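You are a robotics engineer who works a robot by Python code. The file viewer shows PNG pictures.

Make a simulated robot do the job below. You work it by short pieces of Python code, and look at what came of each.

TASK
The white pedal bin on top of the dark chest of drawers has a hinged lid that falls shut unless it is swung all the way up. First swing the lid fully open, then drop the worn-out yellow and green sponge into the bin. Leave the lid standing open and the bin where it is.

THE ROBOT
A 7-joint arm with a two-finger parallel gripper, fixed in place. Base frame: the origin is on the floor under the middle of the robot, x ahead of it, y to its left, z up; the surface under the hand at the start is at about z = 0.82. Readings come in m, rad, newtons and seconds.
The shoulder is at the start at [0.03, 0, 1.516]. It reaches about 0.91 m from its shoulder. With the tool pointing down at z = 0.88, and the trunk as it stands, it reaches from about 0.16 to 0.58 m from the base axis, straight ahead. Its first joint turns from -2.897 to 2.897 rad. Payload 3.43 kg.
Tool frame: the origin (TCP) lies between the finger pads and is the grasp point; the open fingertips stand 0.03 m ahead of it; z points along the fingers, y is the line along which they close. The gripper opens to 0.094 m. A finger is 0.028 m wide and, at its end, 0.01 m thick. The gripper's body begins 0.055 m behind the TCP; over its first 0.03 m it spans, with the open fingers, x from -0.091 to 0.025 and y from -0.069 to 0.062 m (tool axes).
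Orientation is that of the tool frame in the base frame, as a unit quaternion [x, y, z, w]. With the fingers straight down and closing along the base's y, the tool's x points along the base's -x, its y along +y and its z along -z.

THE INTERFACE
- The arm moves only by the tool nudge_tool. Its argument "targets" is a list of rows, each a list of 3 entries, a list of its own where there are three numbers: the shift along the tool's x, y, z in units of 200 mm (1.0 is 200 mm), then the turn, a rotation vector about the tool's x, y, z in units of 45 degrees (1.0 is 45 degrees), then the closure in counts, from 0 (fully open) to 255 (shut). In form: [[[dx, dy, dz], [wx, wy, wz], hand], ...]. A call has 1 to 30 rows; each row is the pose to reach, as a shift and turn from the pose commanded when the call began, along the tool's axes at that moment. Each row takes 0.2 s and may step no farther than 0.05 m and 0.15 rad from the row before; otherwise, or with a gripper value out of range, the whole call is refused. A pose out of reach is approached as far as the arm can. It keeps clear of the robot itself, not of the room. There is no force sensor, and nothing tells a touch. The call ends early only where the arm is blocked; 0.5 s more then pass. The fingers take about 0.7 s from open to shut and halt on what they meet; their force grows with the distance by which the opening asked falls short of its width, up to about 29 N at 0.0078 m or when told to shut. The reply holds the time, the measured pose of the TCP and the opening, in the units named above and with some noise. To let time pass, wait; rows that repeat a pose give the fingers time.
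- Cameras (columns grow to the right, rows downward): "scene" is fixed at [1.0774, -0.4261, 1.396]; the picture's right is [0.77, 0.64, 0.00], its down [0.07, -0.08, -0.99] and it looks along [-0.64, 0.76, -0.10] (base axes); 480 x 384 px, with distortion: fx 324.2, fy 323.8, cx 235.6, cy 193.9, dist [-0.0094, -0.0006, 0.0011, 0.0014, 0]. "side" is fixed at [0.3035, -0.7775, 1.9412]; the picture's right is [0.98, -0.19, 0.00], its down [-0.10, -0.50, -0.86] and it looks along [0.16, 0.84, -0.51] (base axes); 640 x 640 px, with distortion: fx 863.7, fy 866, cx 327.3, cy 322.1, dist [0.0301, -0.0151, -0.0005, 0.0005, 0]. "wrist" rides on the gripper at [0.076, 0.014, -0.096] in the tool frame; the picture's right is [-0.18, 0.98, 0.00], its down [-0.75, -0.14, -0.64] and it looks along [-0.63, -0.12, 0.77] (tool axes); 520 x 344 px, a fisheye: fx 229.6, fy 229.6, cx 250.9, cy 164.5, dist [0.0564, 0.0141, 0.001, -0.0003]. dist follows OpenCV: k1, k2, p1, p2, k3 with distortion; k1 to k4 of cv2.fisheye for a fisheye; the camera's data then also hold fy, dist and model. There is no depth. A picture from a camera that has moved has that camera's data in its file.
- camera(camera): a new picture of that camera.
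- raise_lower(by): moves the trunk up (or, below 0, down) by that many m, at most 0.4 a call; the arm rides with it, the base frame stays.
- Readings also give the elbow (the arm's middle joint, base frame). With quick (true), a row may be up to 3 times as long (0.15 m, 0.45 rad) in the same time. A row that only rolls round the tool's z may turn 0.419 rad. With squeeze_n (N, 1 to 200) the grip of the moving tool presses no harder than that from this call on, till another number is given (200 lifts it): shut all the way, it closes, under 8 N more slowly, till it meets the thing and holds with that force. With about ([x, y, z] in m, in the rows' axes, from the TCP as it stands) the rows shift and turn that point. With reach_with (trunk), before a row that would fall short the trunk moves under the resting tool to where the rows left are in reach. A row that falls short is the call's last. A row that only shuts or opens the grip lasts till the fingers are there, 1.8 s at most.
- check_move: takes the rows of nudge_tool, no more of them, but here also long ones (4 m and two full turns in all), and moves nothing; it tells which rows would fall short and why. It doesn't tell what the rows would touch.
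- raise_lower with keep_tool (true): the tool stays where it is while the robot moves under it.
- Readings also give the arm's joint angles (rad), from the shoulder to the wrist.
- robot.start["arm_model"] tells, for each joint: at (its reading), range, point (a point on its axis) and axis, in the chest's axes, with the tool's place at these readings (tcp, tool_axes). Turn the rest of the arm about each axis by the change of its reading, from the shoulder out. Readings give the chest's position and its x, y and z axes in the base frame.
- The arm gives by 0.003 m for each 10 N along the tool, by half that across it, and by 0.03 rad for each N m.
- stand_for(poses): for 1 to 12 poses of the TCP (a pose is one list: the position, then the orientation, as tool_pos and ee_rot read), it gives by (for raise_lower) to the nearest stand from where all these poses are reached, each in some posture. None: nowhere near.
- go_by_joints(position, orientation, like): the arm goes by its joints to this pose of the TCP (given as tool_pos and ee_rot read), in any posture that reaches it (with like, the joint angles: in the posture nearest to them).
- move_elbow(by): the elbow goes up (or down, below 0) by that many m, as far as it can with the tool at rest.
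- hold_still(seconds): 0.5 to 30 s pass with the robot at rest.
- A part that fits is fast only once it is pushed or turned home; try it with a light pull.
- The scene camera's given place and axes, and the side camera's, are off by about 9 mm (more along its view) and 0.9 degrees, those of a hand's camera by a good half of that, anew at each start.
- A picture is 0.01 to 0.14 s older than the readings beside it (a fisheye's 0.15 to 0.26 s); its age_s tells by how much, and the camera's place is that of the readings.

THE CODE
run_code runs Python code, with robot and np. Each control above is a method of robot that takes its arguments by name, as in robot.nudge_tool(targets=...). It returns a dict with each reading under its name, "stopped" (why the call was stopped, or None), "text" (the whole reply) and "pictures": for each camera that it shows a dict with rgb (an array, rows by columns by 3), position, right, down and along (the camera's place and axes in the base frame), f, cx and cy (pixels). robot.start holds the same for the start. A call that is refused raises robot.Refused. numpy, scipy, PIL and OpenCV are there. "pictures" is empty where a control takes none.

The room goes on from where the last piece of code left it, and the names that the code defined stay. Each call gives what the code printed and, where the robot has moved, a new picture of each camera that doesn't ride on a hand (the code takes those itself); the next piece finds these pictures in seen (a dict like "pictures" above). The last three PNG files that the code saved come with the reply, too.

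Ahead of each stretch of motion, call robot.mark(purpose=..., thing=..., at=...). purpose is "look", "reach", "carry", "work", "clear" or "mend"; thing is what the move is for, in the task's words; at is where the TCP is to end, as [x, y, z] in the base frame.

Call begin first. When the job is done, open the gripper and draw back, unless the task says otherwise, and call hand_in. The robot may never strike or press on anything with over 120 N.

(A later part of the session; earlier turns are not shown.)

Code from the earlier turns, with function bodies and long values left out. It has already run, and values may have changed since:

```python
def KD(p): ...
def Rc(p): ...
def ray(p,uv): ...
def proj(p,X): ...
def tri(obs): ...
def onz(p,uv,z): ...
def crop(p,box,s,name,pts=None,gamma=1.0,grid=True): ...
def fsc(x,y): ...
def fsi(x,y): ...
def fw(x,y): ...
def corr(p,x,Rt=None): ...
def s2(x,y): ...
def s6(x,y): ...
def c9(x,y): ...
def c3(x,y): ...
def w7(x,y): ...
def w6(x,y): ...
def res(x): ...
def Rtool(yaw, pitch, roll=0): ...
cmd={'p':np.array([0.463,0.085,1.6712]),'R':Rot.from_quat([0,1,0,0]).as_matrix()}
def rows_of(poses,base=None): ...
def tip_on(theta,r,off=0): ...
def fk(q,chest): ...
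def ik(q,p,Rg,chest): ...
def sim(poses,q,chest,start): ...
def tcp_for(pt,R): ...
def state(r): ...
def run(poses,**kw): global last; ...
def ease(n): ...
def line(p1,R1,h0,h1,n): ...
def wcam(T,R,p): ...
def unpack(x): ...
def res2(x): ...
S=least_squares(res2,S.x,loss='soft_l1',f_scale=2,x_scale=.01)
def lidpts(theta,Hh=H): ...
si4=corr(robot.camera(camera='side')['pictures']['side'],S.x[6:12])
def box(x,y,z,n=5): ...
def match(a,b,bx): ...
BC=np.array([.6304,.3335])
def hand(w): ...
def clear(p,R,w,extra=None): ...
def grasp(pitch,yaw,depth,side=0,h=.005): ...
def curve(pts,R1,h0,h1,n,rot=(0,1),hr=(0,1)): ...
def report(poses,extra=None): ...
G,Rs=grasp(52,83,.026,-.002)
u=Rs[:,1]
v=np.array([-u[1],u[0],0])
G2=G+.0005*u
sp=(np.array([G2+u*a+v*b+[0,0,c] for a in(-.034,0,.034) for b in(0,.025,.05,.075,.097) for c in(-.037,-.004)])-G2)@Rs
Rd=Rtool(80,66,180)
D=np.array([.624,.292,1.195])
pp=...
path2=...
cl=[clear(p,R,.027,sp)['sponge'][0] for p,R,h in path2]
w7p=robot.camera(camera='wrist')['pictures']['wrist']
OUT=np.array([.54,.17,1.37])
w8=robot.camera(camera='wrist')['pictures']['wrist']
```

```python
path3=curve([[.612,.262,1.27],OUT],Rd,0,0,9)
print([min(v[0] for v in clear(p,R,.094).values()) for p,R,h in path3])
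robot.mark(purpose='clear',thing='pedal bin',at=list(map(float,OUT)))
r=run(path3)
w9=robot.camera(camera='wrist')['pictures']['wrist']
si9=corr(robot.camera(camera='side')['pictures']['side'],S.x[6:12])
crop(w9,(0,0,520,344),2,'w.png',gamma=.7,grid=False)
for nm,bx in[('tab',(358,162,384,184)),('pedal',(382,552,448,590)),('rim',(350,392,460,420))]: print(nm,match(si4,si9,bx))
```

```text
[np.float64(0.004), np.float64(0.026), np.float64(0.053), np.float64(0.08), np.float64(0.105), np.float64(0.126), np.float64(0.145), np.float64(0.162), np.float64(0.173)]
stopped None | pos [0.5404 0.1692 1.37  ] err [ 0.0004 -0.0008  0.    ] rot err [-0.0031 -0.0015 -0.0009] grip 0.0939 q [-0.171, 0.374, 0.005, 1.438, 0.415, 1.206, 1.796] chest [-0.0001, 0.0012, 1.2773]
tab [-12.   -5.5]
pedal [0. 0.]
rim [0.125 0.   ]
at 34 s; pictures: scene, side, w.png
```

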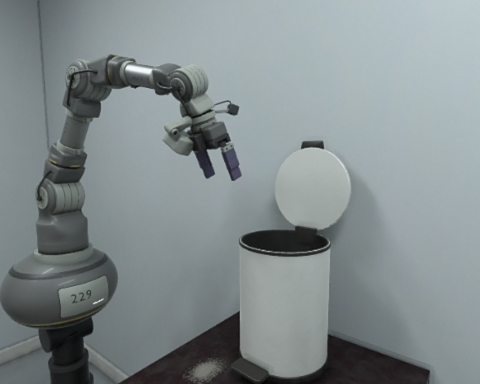

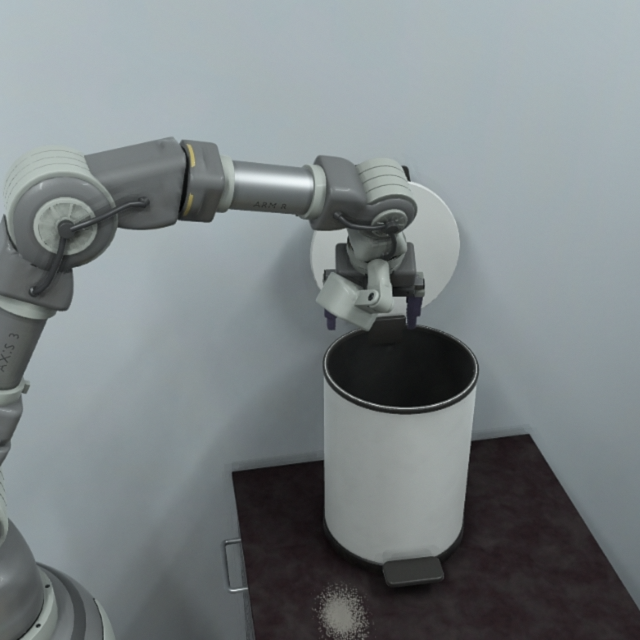

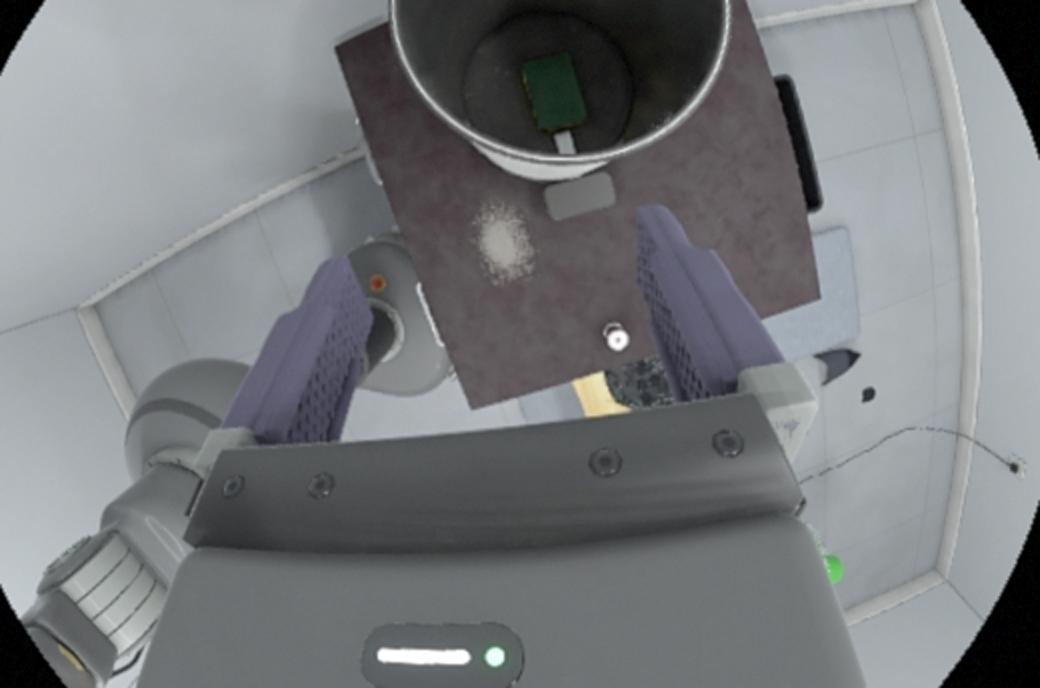

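Request:
hand_in()

```text
Handed in.
```

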